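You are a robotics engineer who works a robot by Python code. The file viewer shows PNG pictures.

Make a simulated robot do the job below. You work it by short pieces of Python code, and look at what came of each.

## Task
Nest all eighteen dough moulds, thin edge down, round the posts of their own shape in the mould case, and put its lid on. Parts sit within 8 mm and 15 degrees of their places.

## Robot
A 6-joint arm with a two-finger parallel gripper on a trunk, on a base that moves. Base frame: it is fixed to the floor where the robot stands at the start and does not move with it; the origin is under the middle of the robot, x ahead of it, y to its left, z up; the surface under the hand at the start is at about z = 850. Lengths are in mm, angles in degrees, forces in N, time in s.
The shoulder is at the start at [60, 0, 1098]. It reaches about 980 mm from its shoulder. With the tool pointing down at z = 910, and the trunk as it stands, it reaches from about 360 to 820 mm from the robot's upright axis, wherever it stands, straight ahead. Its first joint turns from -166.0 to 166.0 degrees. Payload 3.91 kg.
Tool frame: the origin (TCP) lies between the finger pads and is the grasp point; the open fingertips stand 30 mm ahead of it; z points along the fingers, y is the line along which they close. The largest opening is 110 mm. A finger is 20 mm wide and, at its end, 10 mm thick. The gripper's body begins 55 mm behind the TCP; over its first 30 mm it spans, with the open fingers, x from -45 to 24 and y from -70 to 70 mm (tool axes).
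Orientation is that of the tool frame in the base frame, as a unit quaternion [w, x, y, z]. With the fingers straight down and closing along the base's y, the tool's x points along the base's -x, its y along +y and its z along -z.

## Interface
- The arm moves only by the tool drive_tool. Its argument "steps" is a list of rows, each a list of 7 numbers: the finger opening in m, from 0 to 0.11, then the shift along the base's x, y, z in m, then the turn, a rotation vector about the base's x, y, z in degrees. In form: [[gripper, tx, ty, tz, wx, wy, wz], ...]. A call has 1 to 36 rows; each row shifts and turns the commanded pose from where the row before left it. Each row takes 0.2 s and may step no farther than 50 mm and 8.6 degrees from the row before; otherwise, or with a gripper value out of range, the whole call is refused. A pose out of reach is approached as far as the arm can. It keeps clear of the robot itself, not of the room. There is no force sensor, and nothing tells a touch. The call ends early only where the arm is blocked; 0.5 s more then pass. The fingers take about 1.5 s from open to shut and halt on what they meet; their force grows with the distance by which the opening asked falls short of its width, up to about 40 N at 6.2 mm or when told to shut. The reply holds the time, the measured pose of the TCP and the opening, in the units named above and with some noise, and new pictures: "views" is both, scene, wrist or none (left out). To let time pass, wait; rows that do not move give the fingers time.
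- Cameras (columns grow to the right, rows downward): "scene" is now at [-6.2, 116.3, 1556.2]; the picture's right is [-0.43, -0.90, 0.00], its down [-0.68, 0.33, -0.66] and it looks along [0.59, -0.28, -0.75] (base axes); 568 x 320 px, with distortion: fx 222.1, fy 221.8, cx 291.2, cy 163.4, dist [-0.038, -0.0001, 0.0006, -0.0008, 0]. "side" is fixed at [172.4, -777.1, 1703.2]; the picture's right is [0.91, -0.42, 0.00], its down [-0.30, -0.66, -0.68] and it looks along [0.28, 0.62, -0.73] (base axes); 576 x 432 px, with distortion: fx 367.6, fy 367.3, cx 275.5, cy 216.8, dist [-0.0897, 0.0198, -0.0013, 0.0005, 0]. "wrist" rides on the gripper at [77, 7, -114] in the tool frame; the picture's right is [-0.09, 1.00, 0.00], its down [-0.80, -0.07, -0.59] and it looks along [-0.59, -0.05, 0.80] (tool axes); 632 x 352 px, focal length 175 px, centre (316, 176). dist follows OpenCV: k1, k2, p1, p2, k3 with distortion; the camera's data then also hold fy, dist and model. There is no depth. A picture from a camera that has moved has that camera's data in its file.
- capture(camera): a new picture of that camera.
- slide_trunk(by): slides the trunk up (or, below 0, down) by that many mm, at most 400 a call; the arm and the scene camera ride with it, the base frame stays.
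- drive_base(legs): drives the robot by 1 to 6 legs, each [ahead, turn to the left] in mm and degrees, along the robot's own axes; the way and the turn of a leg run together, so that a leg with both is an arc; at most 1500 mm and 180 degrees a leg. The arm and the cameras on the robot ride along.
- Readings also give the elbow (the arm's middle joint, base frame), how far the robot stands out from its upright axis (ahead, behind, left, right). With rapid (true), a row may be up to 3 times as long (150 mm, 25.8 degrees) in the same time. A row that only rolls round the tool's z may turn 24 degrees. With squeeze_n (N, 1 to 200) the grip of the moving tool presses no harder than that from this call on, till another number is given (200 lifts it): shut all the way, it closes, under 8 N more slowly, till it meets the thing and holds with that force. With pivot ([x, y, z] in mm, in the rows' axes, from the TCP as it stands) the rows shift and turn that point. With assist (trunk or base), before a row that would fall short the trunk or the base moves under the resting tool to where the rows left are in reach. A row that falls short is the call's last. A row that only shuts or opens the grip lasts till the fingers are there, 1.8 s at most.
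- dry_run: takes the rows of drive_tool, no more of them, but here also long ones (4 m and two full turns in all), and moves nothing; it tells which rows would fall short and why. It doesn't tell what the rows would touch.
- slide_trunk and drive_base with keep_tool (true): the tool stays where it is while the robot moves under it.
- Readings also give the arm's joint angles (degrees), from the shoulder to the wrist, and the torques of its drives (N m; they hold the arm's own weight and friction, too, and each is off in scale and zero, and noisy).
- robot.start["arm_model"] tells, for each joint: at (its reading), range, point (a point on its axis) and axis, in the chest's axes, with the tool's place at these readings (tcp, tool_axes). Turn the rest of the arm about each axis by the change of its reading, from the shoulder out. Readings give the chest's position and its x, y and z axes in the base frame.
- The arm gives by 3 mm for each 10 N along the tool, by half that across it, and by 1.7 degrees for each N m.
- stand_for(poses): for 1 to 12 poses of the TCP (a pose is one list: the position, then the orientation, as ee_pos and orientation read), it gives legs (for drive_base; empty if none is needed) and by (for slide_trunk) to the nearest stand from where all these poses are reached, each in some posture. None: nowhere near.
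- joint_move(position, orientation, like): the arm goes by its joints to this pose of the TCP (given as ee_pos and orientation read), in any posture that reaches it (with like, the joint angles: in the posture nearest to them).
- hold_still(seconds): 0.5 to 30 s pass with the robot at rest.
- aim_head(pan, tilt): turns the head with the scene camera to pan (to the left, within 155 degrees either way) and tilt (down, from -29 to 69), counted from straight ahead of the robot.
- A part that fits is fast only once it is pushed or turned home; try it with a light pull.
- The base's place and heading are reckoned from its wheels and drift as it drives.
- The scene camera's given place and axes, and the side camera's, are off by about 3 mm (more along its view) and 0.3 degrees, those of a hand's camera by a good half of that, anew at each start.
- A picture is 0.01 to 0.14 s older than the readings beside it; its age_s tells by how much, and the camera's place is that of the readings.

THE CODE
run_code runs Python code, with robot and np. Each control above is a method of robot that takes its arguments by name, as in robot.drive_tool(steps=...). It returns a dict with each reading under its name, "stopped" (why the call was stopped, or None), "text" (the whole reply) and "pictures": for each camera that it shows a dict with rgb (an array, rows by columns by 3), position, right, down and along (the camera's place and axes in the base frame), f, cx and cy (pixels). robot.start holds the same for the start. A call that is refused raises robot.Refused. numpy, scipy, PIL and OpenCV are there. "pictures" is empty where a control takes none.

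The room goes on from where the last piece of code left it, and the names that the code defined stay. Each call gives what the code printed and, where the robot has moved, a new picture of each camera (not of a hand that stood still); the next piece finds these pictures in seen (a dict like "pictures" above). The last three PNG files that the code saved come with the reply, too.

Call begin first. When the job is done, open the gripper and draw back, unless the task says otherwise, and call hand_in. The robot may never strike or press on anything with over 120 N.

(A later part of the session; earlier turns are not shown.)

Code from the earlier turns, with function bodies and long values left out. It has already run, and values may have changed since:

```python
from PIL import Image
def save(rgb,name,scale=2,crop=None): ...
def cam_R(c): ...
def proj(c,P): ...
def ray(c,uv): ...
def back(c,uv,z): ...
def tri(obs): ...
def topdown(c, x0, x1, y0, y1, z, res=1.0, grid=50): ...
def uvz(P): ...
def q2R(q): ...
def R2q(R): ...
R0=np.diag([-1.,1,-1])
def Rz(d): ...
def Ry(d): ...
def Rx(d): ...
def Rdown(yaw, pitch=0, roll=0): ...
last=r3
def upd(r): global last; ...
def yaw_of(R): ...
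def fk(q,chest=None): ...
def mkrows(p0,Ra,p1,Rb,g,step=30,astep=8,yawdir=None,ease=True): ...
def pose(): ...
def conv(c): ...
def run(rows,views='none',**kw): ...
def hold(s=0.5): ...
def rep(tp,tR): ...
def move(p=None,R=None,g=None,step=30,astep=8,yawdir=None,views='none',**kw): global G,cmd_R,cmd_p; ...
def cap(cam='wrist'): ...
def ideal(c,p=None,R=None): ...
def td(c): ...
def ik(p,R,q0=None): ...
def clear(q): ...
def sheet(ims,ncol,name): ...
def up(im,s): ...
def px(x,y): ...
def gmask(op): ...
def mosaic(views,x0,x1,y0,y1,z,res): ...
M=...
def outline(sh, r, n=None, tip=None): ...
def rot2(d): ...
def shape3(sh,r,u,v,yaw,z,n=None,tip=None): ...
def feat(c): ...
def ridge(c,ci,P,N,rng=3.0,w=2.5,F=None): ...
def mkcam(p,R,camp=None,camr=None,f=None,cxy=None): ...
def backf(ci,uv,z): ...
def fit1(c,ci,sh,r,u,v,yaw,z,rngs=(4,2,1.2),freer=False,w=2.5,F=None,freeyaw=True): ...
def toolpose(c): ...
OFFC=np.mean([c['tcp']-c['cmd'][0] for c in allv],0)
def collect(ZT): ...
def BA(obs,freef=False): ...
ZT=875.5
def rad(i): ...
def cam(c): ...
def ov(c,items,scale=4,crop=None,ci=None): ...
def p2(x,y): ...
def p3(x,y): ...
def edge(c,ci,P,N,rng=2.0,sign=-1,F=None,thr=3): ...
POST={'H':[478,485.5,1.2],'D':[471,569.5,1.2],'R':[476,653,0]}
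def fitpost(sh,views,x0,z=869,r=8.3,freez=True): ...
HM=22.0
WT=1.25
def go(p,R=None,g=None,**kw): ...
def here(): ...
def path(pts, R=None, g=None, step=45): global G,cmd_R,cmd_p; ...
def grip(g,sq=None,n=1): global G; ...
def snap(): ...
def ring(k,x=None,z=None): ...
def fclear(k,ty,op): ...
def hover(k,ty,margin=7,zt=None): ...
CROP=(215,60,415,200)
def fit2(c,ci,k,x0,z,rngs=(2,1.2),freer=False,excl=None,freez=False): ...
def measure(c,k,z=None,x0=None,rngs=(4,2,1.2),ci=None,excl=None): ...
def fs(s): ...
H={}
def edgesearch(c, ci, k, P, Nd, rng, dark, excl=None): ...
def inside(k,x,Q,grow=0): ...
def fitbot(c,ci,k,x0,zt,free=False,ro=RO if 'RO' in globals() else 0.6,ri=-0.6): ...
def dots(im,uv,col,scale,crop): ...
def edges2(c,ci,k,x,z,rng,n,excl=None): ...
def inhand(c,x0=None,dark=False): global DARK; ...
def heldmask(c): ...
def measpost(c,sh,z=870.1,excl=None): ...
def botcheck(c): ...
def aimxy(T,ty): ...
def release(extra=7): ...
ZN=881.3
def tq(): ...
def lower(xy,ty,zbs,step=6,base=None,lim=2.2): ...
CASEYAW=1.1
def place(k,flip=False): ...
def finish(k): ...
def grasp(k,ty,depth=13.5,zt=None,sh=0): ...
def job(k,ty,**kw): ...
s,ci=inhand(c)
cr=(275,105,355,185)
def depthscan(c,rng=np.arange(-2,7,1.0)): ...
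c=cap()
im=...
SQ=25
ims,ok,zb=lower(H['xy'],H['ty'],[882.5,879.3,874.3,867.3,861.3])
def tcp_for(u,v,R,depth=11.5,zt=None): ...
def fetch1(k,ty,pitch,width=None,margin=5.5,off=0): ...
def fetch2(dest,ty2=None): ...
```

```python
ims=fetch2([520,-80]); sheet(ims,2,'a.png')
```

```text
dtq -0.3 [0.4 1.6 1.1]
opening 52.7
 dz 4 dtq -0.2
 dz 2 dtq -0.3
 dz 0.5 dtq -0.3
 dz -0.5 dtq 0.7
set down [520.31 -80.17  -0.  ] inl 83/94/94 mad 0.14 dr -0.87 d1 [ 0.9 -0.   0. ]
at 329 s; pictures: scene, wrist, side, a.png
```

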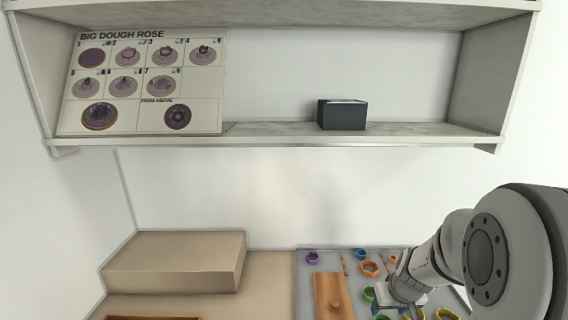

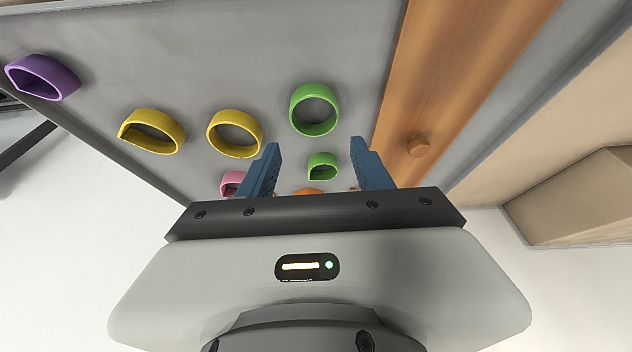

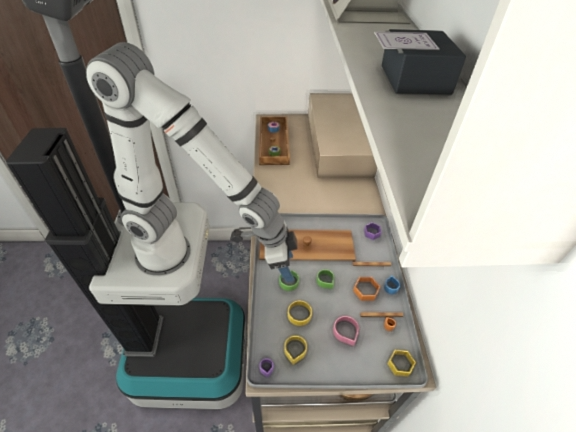

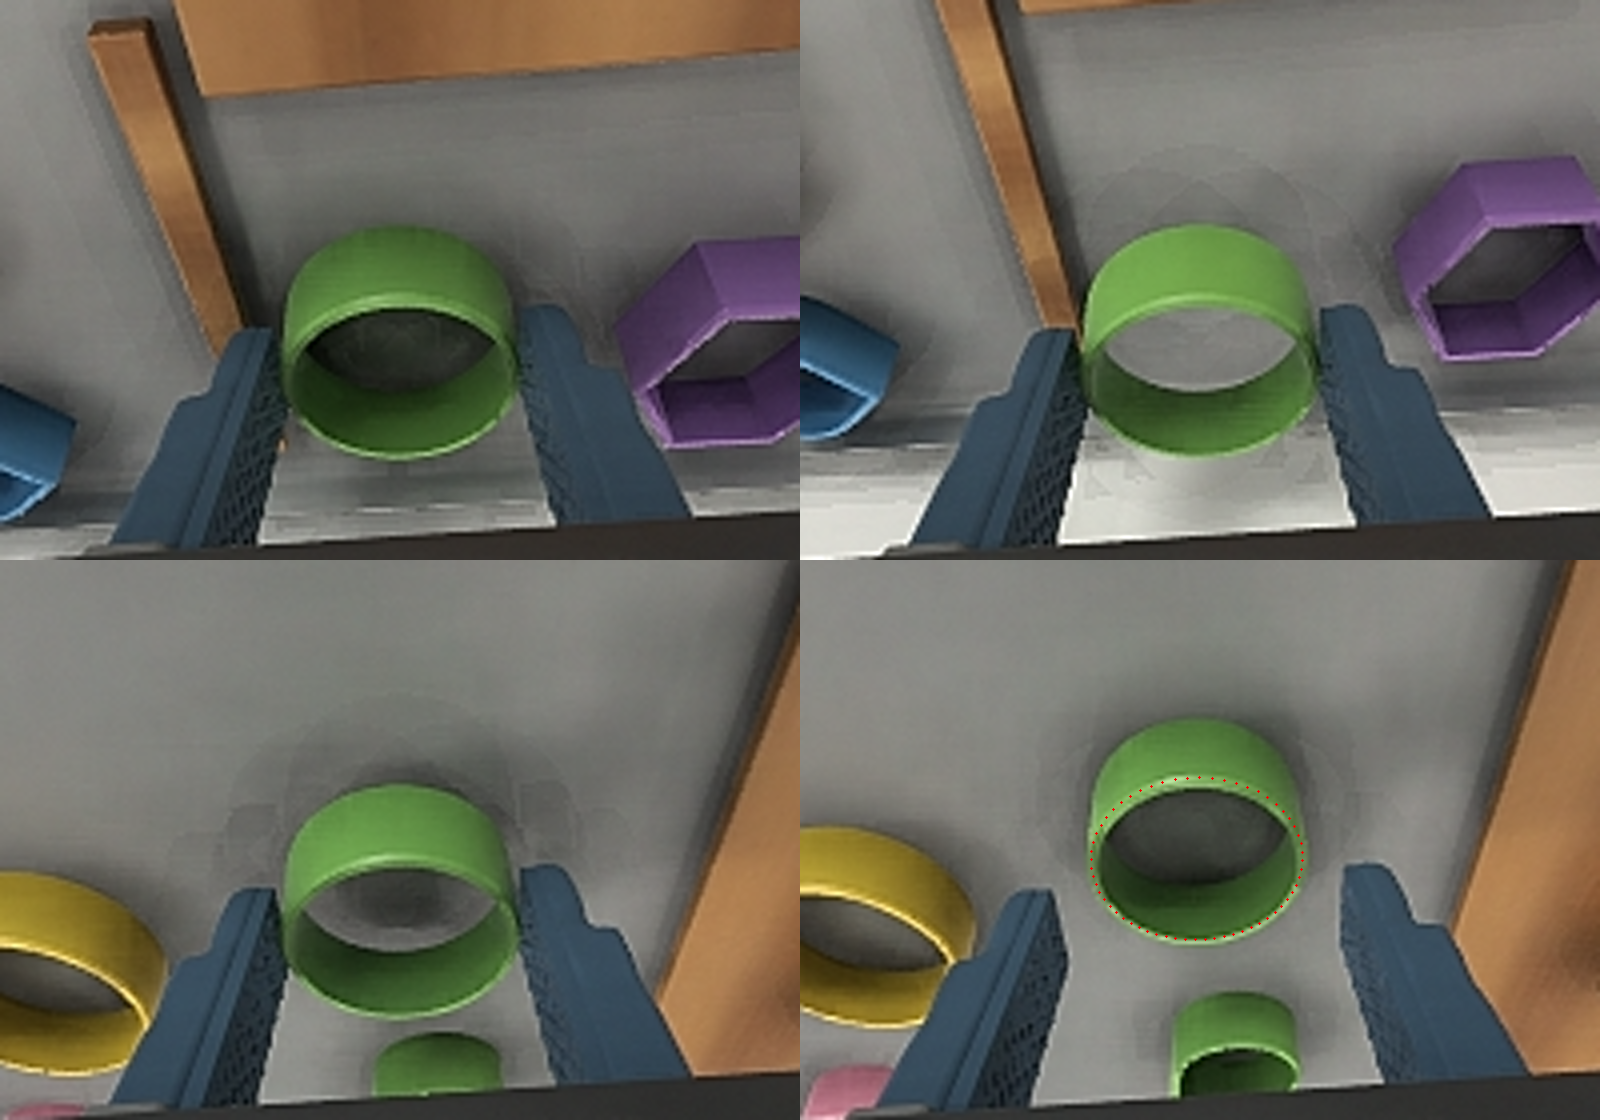

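```python
def job(k,ty,**kw):
    hover(k,ty,**{a:kw[a] for a in kw if a in('margin','zt')}); a=grasp(k,ty,**{a:kw[a] for a in kw if a in('depth','zt','sh')})
    if k[0]=='H': H['x'][2]*=0.3
    ims,ok=place(k)
    sheet([a]+(ims if ok else [ims[0],up(ims[-1],2)]),2,f'{k}.png'); return ok
ok=job('R4',0)
if ok: ok=job('R5',0,margin=6)
```

```text
R4 finger clearance ('R5', np.float64(27.4))
hover [521.19 -80.21  -0.  ] inl 84/97/97 mad 0.20 dr -0.75 d1 [ 0.7 -0.2  0. ] was [520.3112493143431, -80.17023746650668, -7.932513011290969e-08]
low [520.45 -80.11  -0.  ] inl 78/97/97 mad 0.17 dr -0.89 d1 [ 0.8 -0.  -0. ]
opening 52.8 expected 52.2 dz 16.9 gripped [-1.3   0.06  0.  ] inl 68/70/97 mad 0.10 dr -0.80 d1 [0.9 0.  0. ]
lifted [-0.58  0.08  0.  ] inl 50/57/96 mad 0.16 dr -0.05 d1 [ 0.2 -0.   0. ] bottom free [ 0.28  0.05  0.    1.65 -0.18] (29, 40) 52.8
in hand [-0.58  0.07  0.  ]
carry slip (array([ 0.24, -0.  ,  0.  ]), (29, 39)) 52.8
target [475.07 651.83   0.  ] inl 96/96/96 mad 0.09 dr 0.09 d1 [0.1 0.2 0. ] was [475.8  651.49   0.  ]
 zb 884.3 lag [ 1.  -0.2  1.5] slip [ 0.23 -0.04 -0.  ] op 52.8 dtq 0.0
 zb 879.3 lag [1.7 0.  0.7] slip [ 0.29  0.03 -0.  ] op 52.8 dtq 0.5
 zb 874.3 lag [ 1.4 -1.  -0. ] slip [ 0.14 -0.04  0.  ] op 52.8 dtq 0.0
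 zb 867.3 lag [ 1.4 -0.1  0.7] slip [ 0.3   0.03 -0.  ] op 52.8 dtq -0.2
 zb 861.3 lag [ 1.8 -0.7  0.6] slip [ 0.42 -0.02 -0.  ] op 52.8 dtq -0.2
placed R4 [477.1  651.37   0.  ] inl 113/113/113 mad 0.10 dr 0.05 d1 [ 0.1  0.1 -0. ] from post [ 1.3 -0.6] z by size 881.1
   relative to inner [0.26 0.02 0.  ]
R5 finger clearance ('D4', np.float64(19.5))
hover [ 545.9  -178.59   -0.  ] inl 108/111/111 mad 0.10 dr -0.15 d1 [-0.1  0.1  0. ] was [547.1, -179.2, 0]
low [ 545.99 -178.73    0.  ] inl 103/110/110 mad 0.10 dr -0.16 d1 [-0.1 -0.1  0. ]
opening 59.4 expected 59.5 dz 16.85 gripped [-0.57  0.09 -0.  ] inl 75/76/110 mad 0.09 dr -0.13 d1 [-0.  -0.1 -0. ]
lifted [-0.67  0.06  0.  ] inl 69/75/110 mad 0.11 dr -0.07 d1 [ 0.1  0.  -0. ] bottom free [ 0.05  0.04  0.    1.72 -0.03] (32, 47) 59.4
in hand [-0.57  0.09  0.  ]
carry slip (array([ 0.1,  0. , -0. ]), (31, 46)) 59.4
target [476.26 651.97   0.  ] inl 90/90/90 mad 0.10 dr 10.95 d1 [0.1 0.1 0. ] was [477.1  651.37   0.  ]
 zb 884.3 lag [ 1.5 -0.7  0.3] slip [ 0.02 -0.08  0.  ] op 59.4 dtq 0.0
 zb 879.3 lag [ 1.7 -0.9  0.7] slip [-0.01 -0.08 -0.  ] op 59.4 dtq -0.0
 zb 874.3 lag [ 1.6 -0.2  1.1] slip [-0.01 -0.13 -0.  ] op 59.4 dtq -0.6
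 zb 867.3 lag [1.6 0.1 0.4] slip [ 0.16 -0.15  0.  ] op 59.4 dtq -0.2
 zb 861.3 lag [ 1.  -0.4  0.1] slip [ 0.15 -0.02 -0.  ] op 59.4 dtq -0.0
placed R5 [476.81 652.07   0.  ] inl 115/115/115 mad 0.09 dr 0.02 d1 [ 0.1  0.1 -0. ] from post [1.  0.1] z by size 881.0
   relative to inner [-0.09 -0.22  0.  ]
at 381 s; pictures: scene, wrist, side, R4.png, R5.png
```

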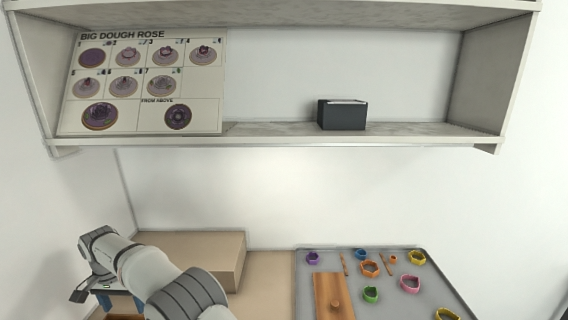

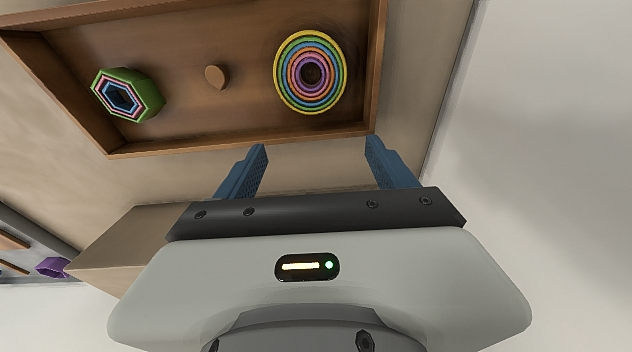

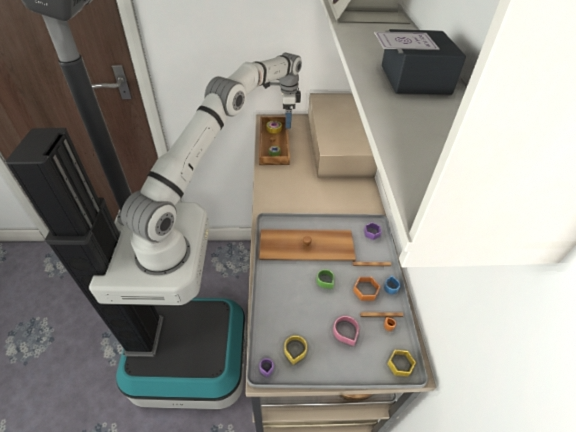

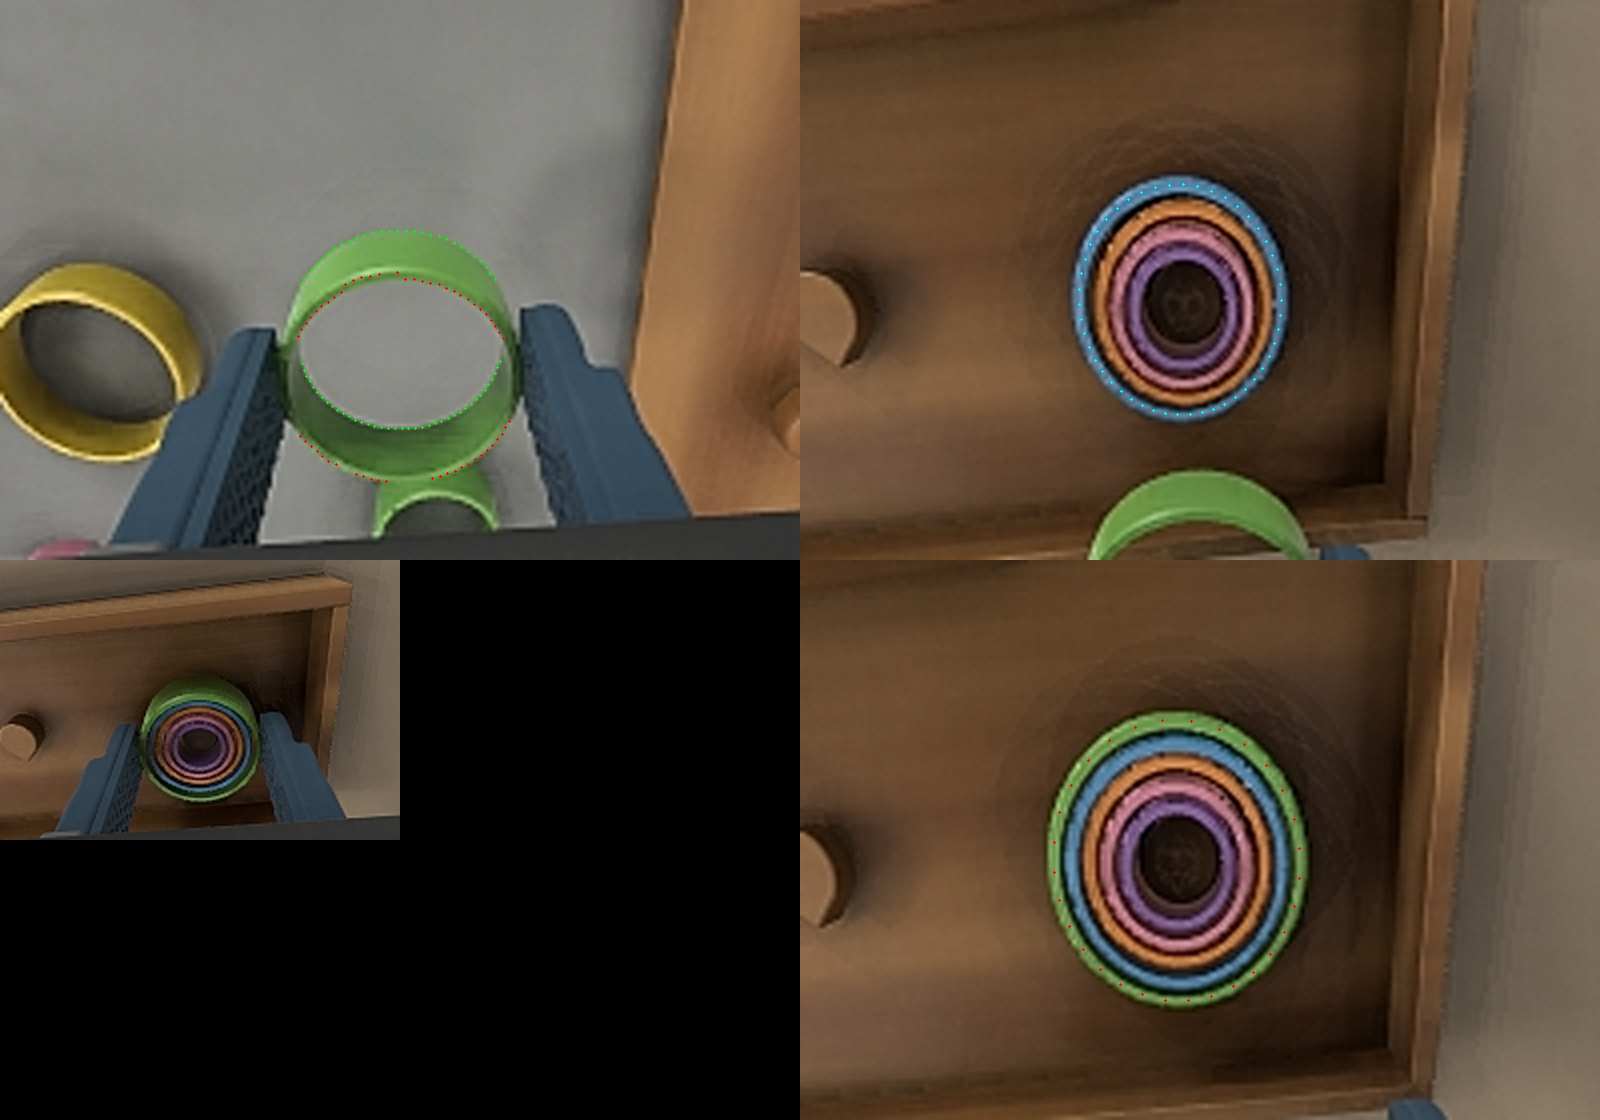

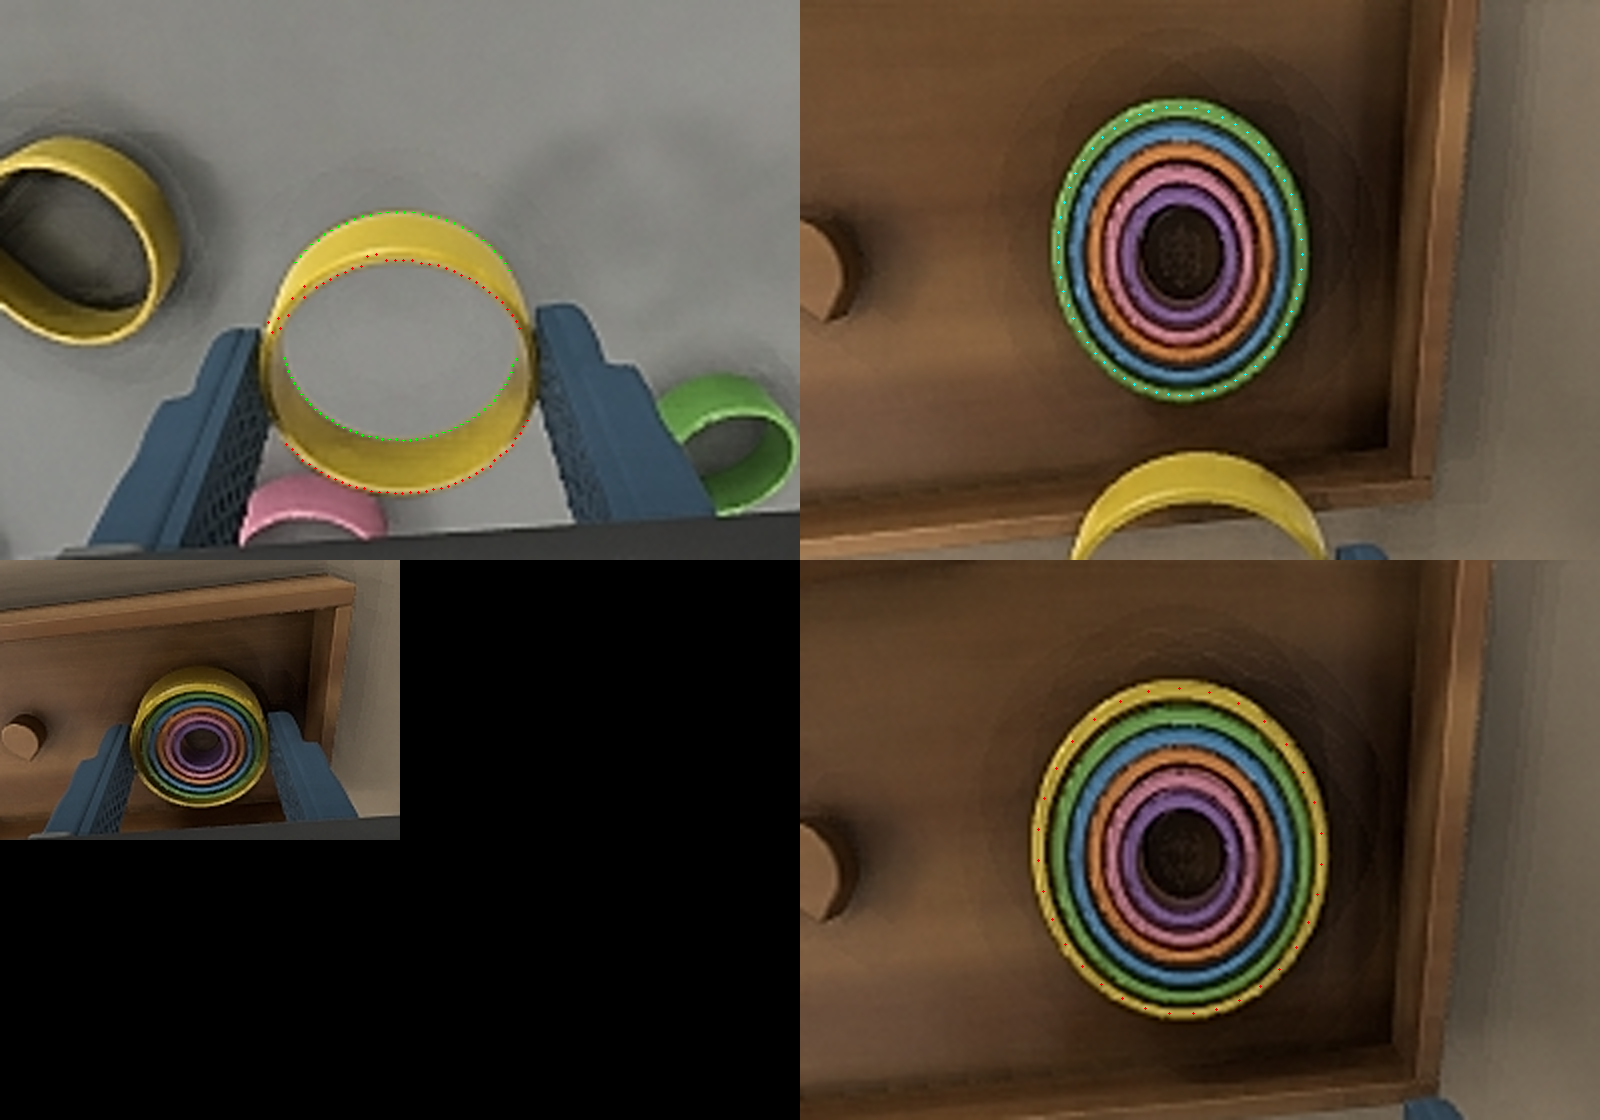

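```python
OFFC=OFFC+np.array([1.2,-0.4,0.4])
Image.fromarray(fetch1('H3',-31,25)).save('a.png'); print(np.round(pose()[0]-here(),1))
```

```text
finger clearance ('D2', np.float64(137.1))
[-12.  32.   0.  95. -28.  37.  63.] 0.0 {'shelf': 77, 'back': 72, 'left': 563}
hover [780.47  97.34  28.59] inl 59/65/72 mad 0.13 dr -0.21 d1 [-0.6 -0.6  0.7] was [780.1, 97, 29]
[ 1.6 -0.8 -0.2]
at 388 s; pictures: scene, wrist, side, a.png
```

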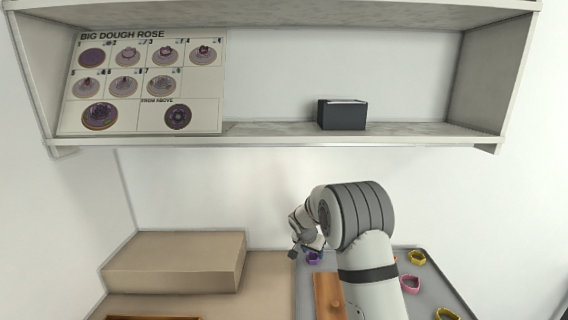

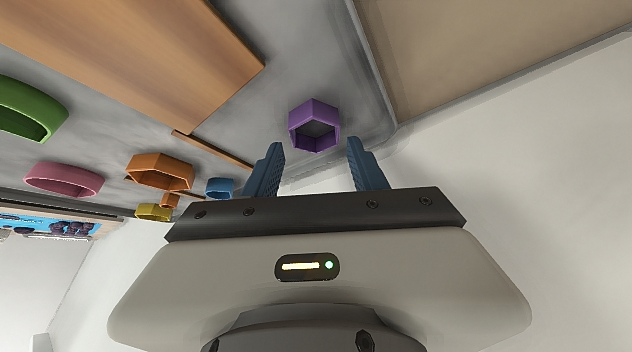

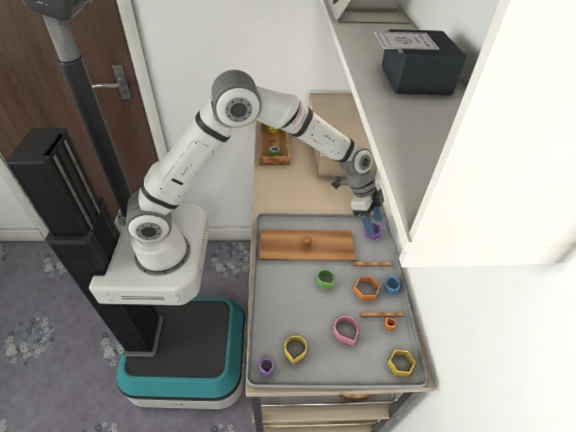

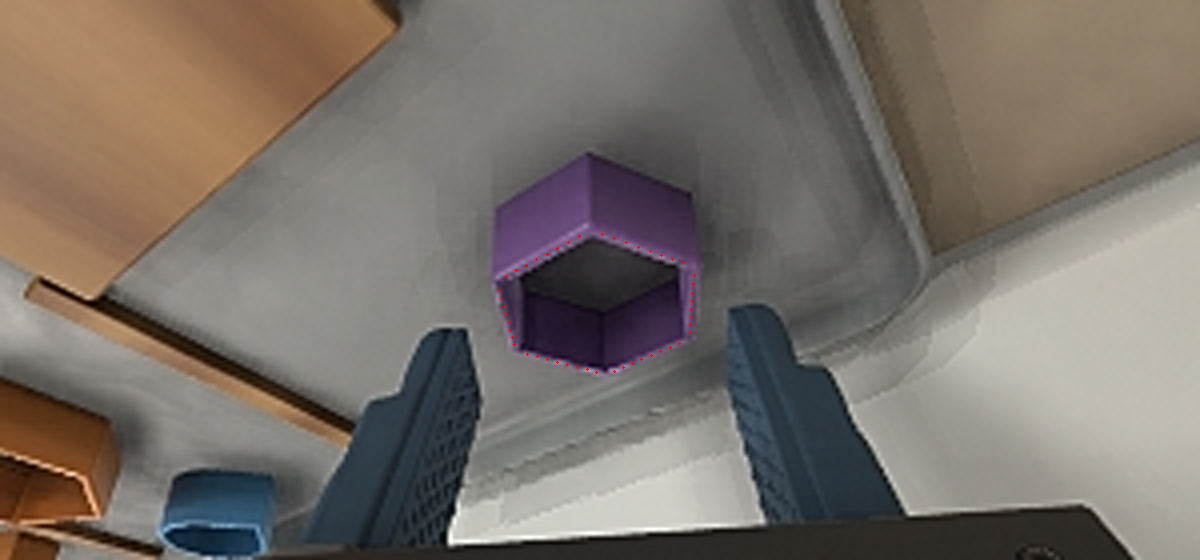

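```python
ims=fetch2([540,-140]); sheet(ims,2,'a.png')
ty=(M['H3'][4]+30)%60-30
ok=job('H3',ty)
```

```text
dtq -1.4 [ 0.3  0.7 -0.1]
opening 44.8
 dz 4 dtq 0.3
 dz 2 dtq -0.3
 dz 0.5 dtq -0.3
 dz -0.5 dtq -0.2
set down [ 538.9  -140.89   28.86] inl 31/58/72 mad 0.42 dr -0.69 d1 [0.6 0.1 0.7]
H3 finger clearance ('D4', np.float64(65.5))
hover [ 538.63 -141.     28.92] inl 57/72/72 mad 0.20 dr -0.69 d1 [ 0.8  0.2 -0.3] was [538.901213845759, -140.89045192170133, 28.86043345460327]
low [ 538.98 -140.59   28.94] inl 56/68/72 mad 0.15 dr -0.14 d1 [0.2 0.2 0.1]
opening 44.5 expected 45.0 dz 16.72 gripped [0.84 0.03 0.1 ] inl 36/39/72 mad 0.10 dr 0.00 d1 [ 0.1  0.1 -0.7]
lifted [ 0.8  -0.11 -0.37] inl 38/43/72 mad 0.12 dr -1.77 d1 [ 0.3 -0.1 -0. ] bottom free [ 1.13 -0.21 -0.43  1.27  0.47] (24, 24) 44.5
in hand [ 0.84 -0.11 -0.37]
carry slip (array([0.32, 0.17, 0.16]), (24, 24)) 44.5
target [480.43 485.28   1.  ] inl 45/70/70 mad 0.28 dr -0.51 d1 [-0.1  0.3  1.1] was [479.52 486.77   1.41]
 zb 884.3 lag [-0.   0.7 -0.4] slip [0.25 0.14 0.16] op 44.5 dtq 0.0
 zb 879.3 lag [-0.2  0.5 -0.4] slip [-0.35 -0.89  0.1 ] op 44.5 dtq 0.5
 zb 874.3 lag [ 0.5  0.1 -0.5] slip [-0.28  0.66  1.74] op 44.5 dtq 0.0
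 zb 867.3 lag [ 0.5 -0.5 -0.8] slip [ 0.1   0.44 -0.19] op 44.5 dtq -0.3
 zb 861.3 lag [ 0.9 -0.7  0.1] slip [0.06 0.29 0.6 ] op 44.5 dtq -0.4
placed H3 [480.78 486.     1.19] inl 90/96/96 mad 0.13 dr 0.22 d1 [ 0.1 -0.   0.3] from post [ 1.9 -0.1] z by size 882.0
   relative to inner [-0.97  0.62  3.46]
at 430 s; pictures: scene, wrist, side, a.png, H3.png
```

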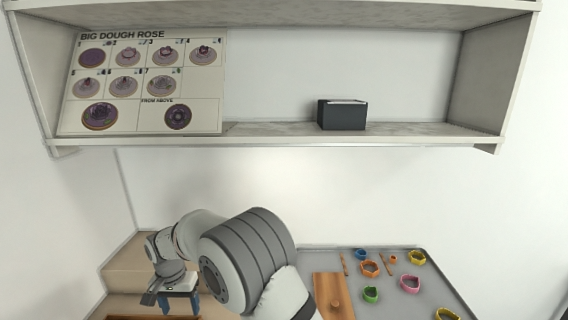

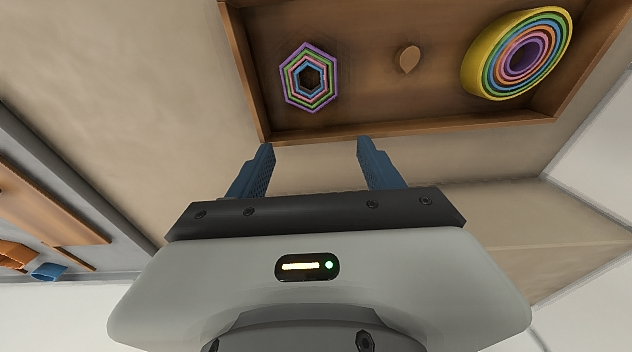

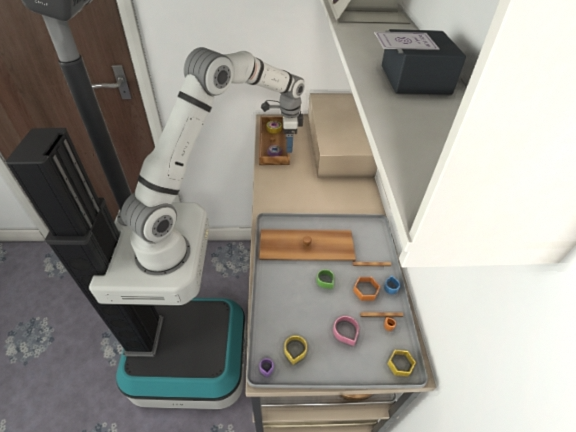

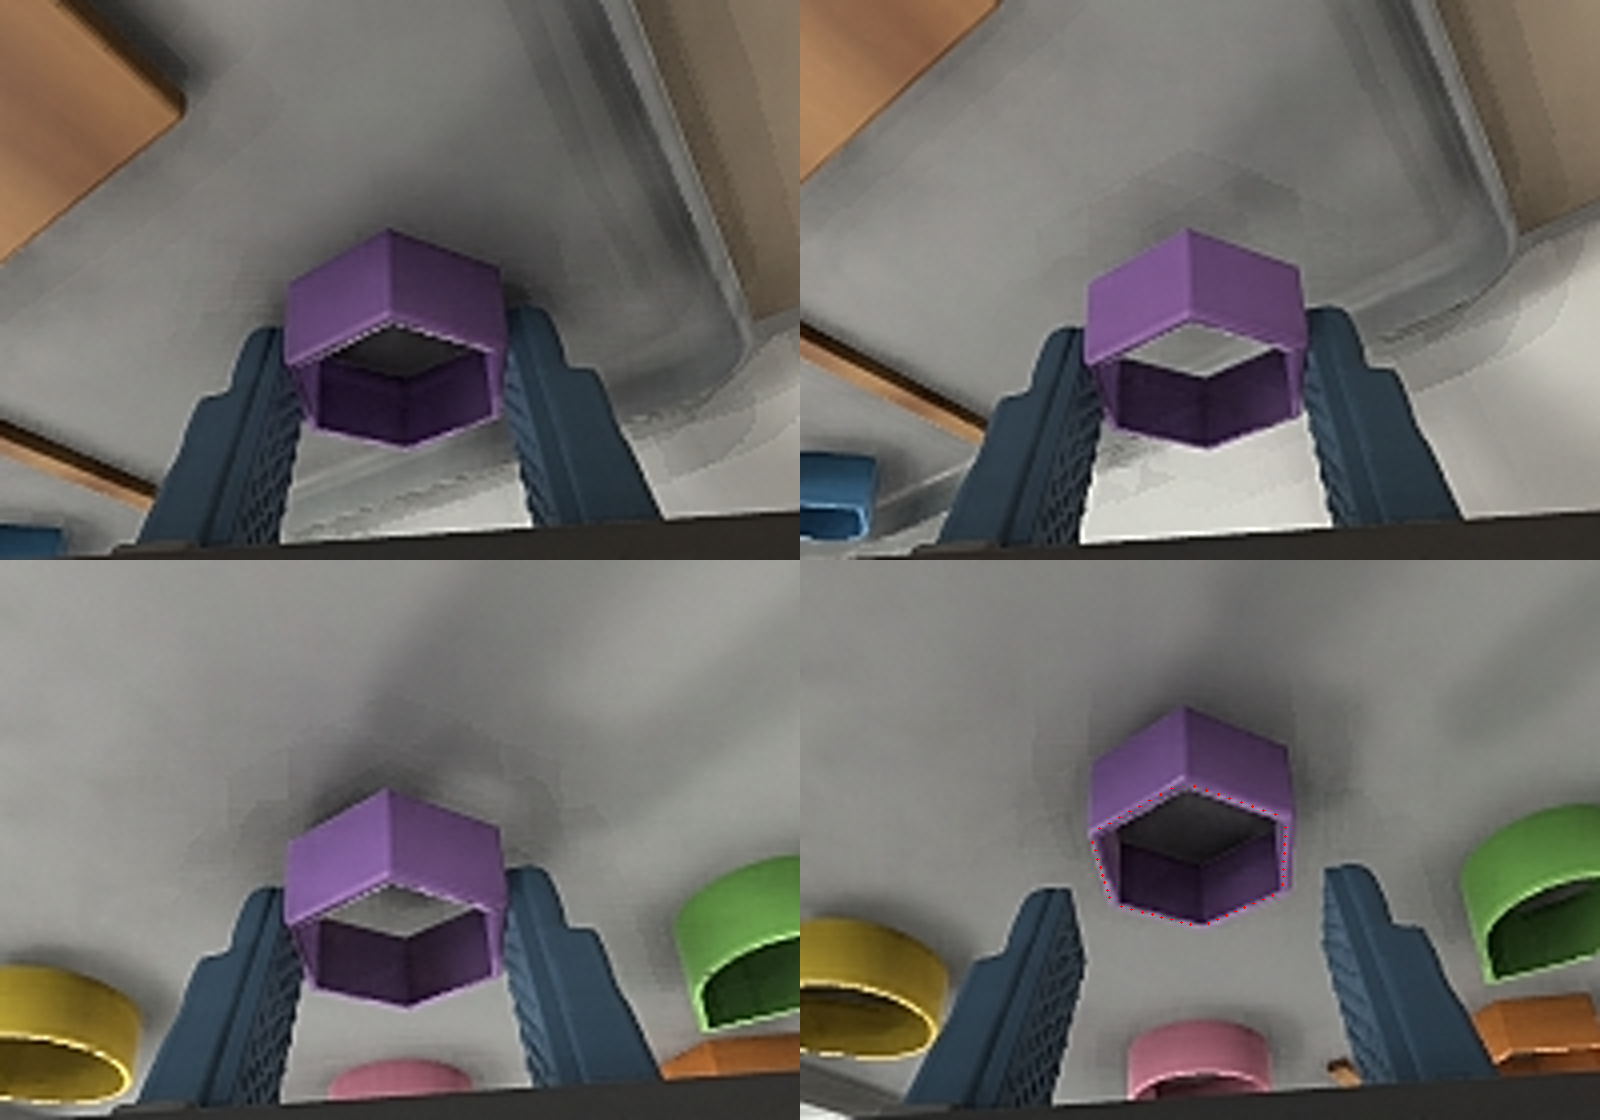

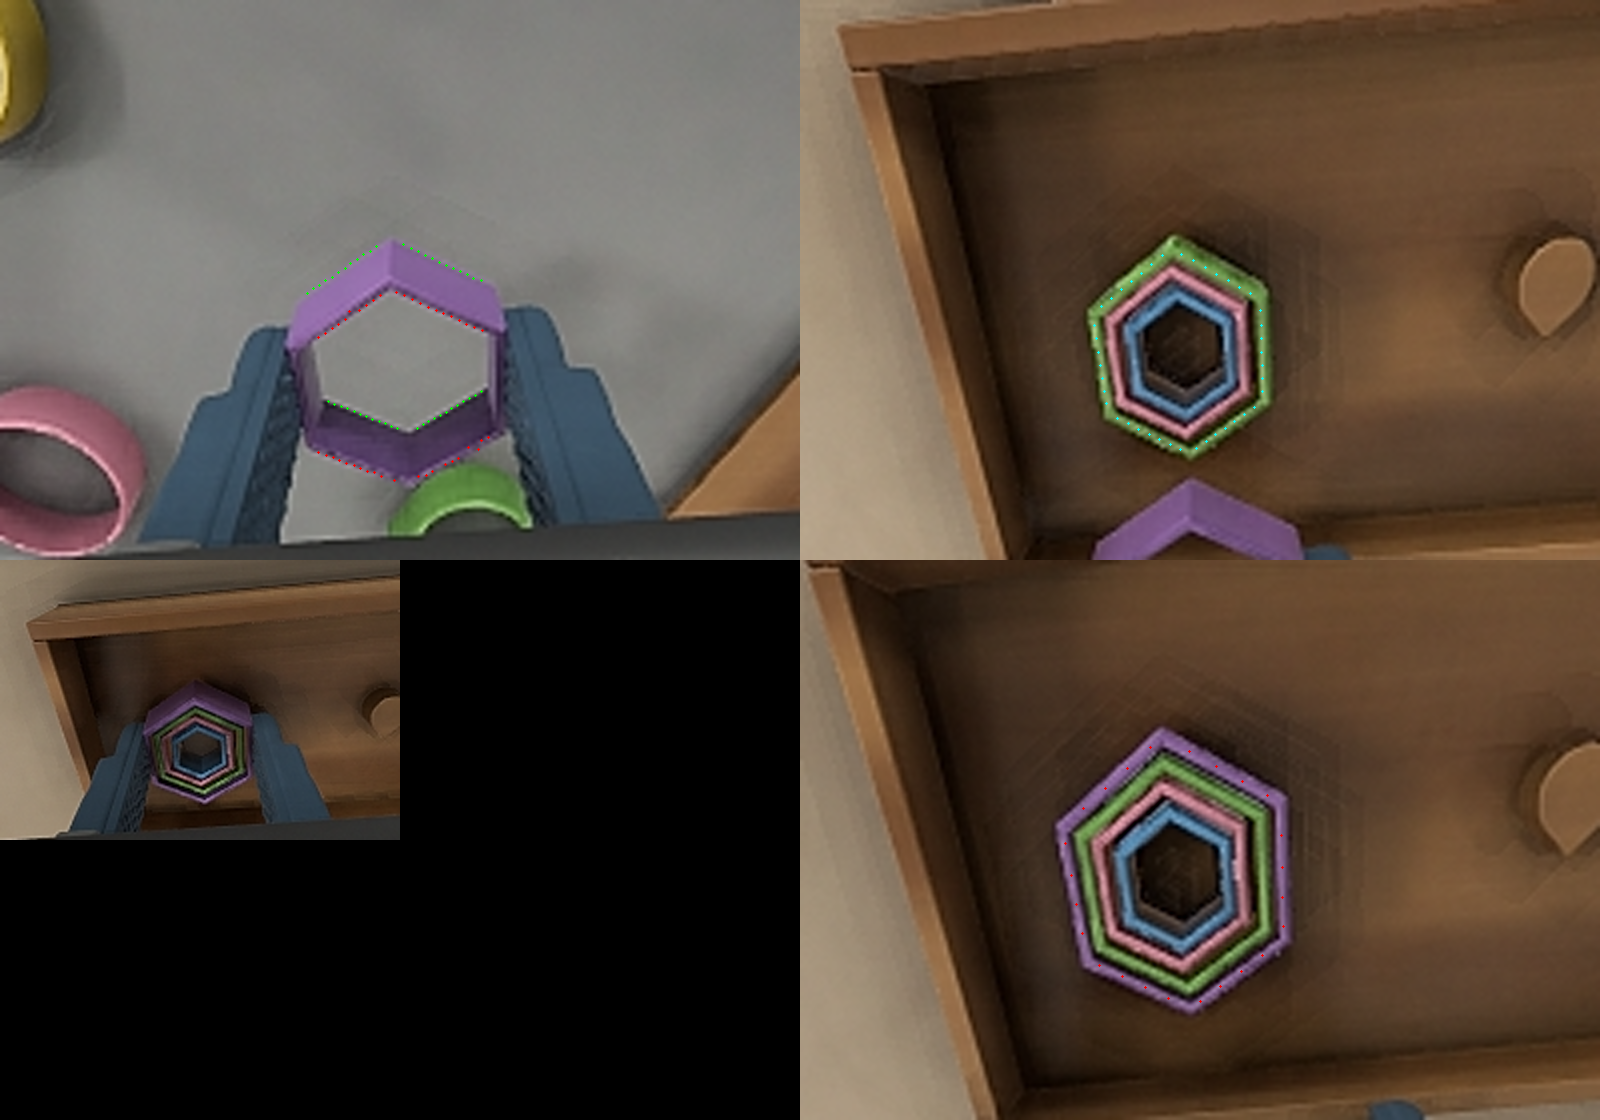

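```python
c=cap(); t=measpost(c,'D'); print(fs(t),np.round(POST['D'],2)); s=measure(c,'H0',ZN,rngs=(2,1.2)); print(fs(s),np.round(M['H0'][2:5],2)); print(last['robot x, y, heading'],last['chest position'],last['chest axes'])
def place(k,flip=False):
    sh=k[0]; i=int(k[1]); prev=f'{sh}{i-1}'
    T=np.array(POST[sh] if i==0 else M[prev][2:5],float)
    ty=0 if sh=='R' else CASEYAW-H['x'][2]
    off=rad(i)+rad(i-1)*(1.3 if sh=='D' else 1.1)+5
    h=here(); wp=[[540,250,955]] if h[1]<240 else []
    path(wp+[[T[0]+off,T[1],950]],Rdown(ty)); go([T[0]+off,T[1],938]); c=snap()
    print('carry slip',botcheck(c),last['opening'])
    ex=heldmask(c)
    t=measpost(c,sh,excl=ex) if i==0 else measure(c,prev,ZN,rngs=(1.7,1.2),excl=ex)
    print('target',fs(t),'was',np.round(T,2))
    im0=ov(c,[(t['P'] if i==0 else ring(prev,t['x'],ZN),(0,255,255))],4,(215,0,415,140))
    H['im0']=im0
    assert np.abs(t['x'][:2]-T[:2]).max()<2.2
    T2=0.7*t['x'][:3]+0.3*T
    if i>1:
        s0=measure(c,sh+'0',ZN,t['x'][:3],rngs=(1.5,1.2),excl=ex)
        if s0 is not None and s0['inl']>0.6*s0['N']:
            d=s0['x'][:2]-t['x'][:2]; print('   innermost',np.round(d,2)); T2[:2]+=d*min(0.5,0.3/(np.linalg.norm(d)+1e-6))
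    if sh!='R':
        T2[2]+=np.clip(CASEYAW-T2[2],-0.6,0.6) if i else CASEYAW-T2[2]
        ty=T2[2]-H['x'][2]
    xy=aimxy(T2,ty); H.update(T=T2,xy=xy,ty=ty)
    top=ZN if i else 870.1
    go([*xy,938],Rdown(ty),step=20); go([*xy,max(top+10,887)+HM+H['dz']],step=10)
    zs=[top+4,top-2,top-7]+([top-14] if i else [])+[861.3]
    ims,ok,zb=lower(xy,ty,zs)
    if not ok: return [im0]+ims,False
    return [im0]+ims[-1:]+[finish(k)],True
Image.fromarray(fetch1('H4',-6.3,18,margin=4.5)).save('a.png'); print(np.round(pose()[0]-here(),1))
```

```text
[471.66 569.47   1.15] inl 36/36/36 mad 0.09 dr 0.00 d1 [] [471.43 569.21   1.15]
[480.05 485.69   1.5 ] inl 43/64/64 mad 0.24 dr 0.18 d1 [ 0.1 -0.4 -1. ] [479.65 486.18   0.83]
[93.9, -8.7, -24.6] [93.2, -9.3, 1000.2] [[0.9097, -0.4152, -0.0001], [0.4152, 0.9097, -0.0001], [0.0001, 0.0, 1.0]]
finger clearance ('D0', np.float64(44.1))
[ 31.  43.   0.  72.  10.  48. -30.] 0.0 {'shelf': 87, 'back': 61, 'left': 1013}
hover [ 778.02 -310.59   -6.69] inl 87/90/90 mad 0.10 dr -0.14 d1 [-0.2  0.   0.3] was [778.9, -310.8, -6.3]
[ 1.2  0.8 -0.8]
at 438 s; pictures: scene, wrist, side, a.png
```

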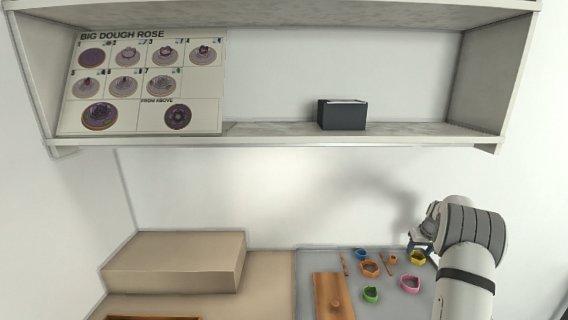

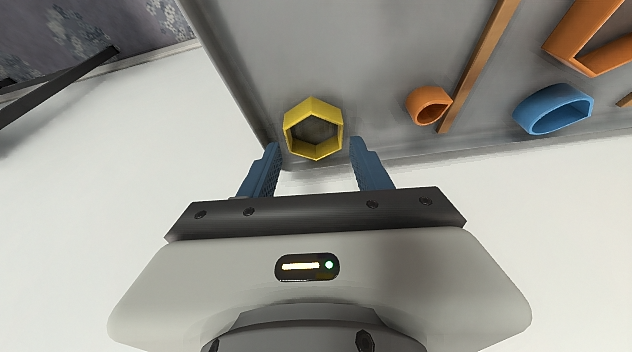

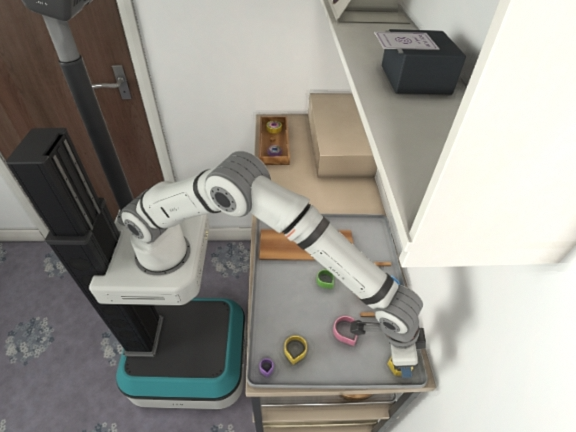

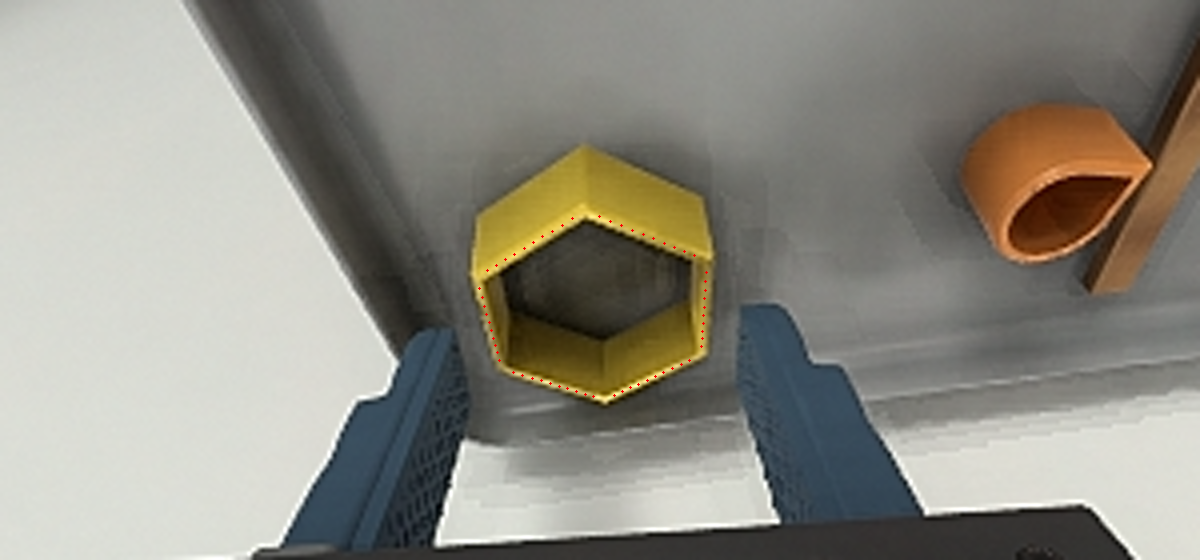

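```python
c=cap(); rim=back(cam(c),[(165+290/4,60+182/4),(165+370/4,60+310/4)],867); print(np.round(rim,1))
assert rim[:,1].max()<-360
ims=fetch2([540,-140]); sheet(ims,2,'a.png')
ty=(M['H4'][4]+30)%60-30
ok=job('H4',ty)
```

```text
[[ 736.8 -365.5  867. ]
 [ 772.1 -365.   867. ]]
dtq 0.2 [ 2.3 -0.8 -0.3]
opening 51.7
 dz 4 dtq 0.5
 dz 2 dtq 0.0
 dz 0.5 dtq -0.2
 dz -0.5 dtq 0.7
set down [ 540.28 -140.22   -6.36] inl 87/88/90 mad 0.12 dr -0.19 d1 [-0.2  0.   0.1]
H4 finger clearance ('D3', np.float64(46.7))
hover [ 540.39 -140.69   -6.41] inl 88/89/90 mad 0.09 dr -0.15 d1 [ 0.   0.1 -0.1] was [540.2842711897632, -140.22118059905597, -6.356970505688688]
low [ 540.29 -141.09   -6.38] inl 83/89/90 mad 0.09 dr -0.19 d1 [ 0.  -0.1 -0.1]
opening 51.7 expected 52.2 dz 16.25 gripped [-1.41 -0.04 -0.3 ] inl 56/58/90 mad 0.08 dr -1.17 d1 [0.2 0.  0.3]
lifted [-2.59 -0.26  0.25] inl 53/59/90 mad 0.08 dr -0.89 d1 [ 1.5  0.4 -0.5] bottom free [-1.14  0.12 -0.28  1.24  0.44] (30, 30) 51.7
in hand [-1.41 -0.04 -0.27]
carry slip (array([ 0.34,  0.12, -0.27]), (30, 30)) 51.7
target [480.61 485.59   1.14] inl 93/96/96 mad 0.13 dr 0.22 d1 [ 0.2 -0.1  0.1] was [480.78 486.     1.19]
   innermost [-0.63 -0.37]
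 zb 885.3 lag [ 2.9  0.3 -0.8] slip [ 0.35  0.09 -0.3 ] op 51.7 dtq 0.0
 zb 879.3 lag [ 2.2  0.4 -1.4] slip [ 0.24  0.14 -0.08] op 51.7 dtq 0.3
 zb 874.3 lag [ 2.7  0.6 -0.1] slip [ 0.14 -0.14  0.26] op 51.7 dtq 0.2
 zb 867.3 lag [ 2.4 -0.  -0.3] slip [ 0.25  0.27 -0.22] op 51.7 dtq -0.1
 zb 861.3 lag [ 1.2  0.2 -1.3] slip [ 0.3   0.21 -0.09] op 51.7 dtq -0.8
placed H4 [481.84 486.33   1.4 ] inl 105/105/105 mad 0.10 dr 0.18 d1 [ 0.1 -0.1  0. ] from post [3.  0.2] z by size 882.1
   relative to inner [ 0.81 -0.99 -0.39]
at 478 s; pictures: scene, wrist, side, a.png, H4.png
```

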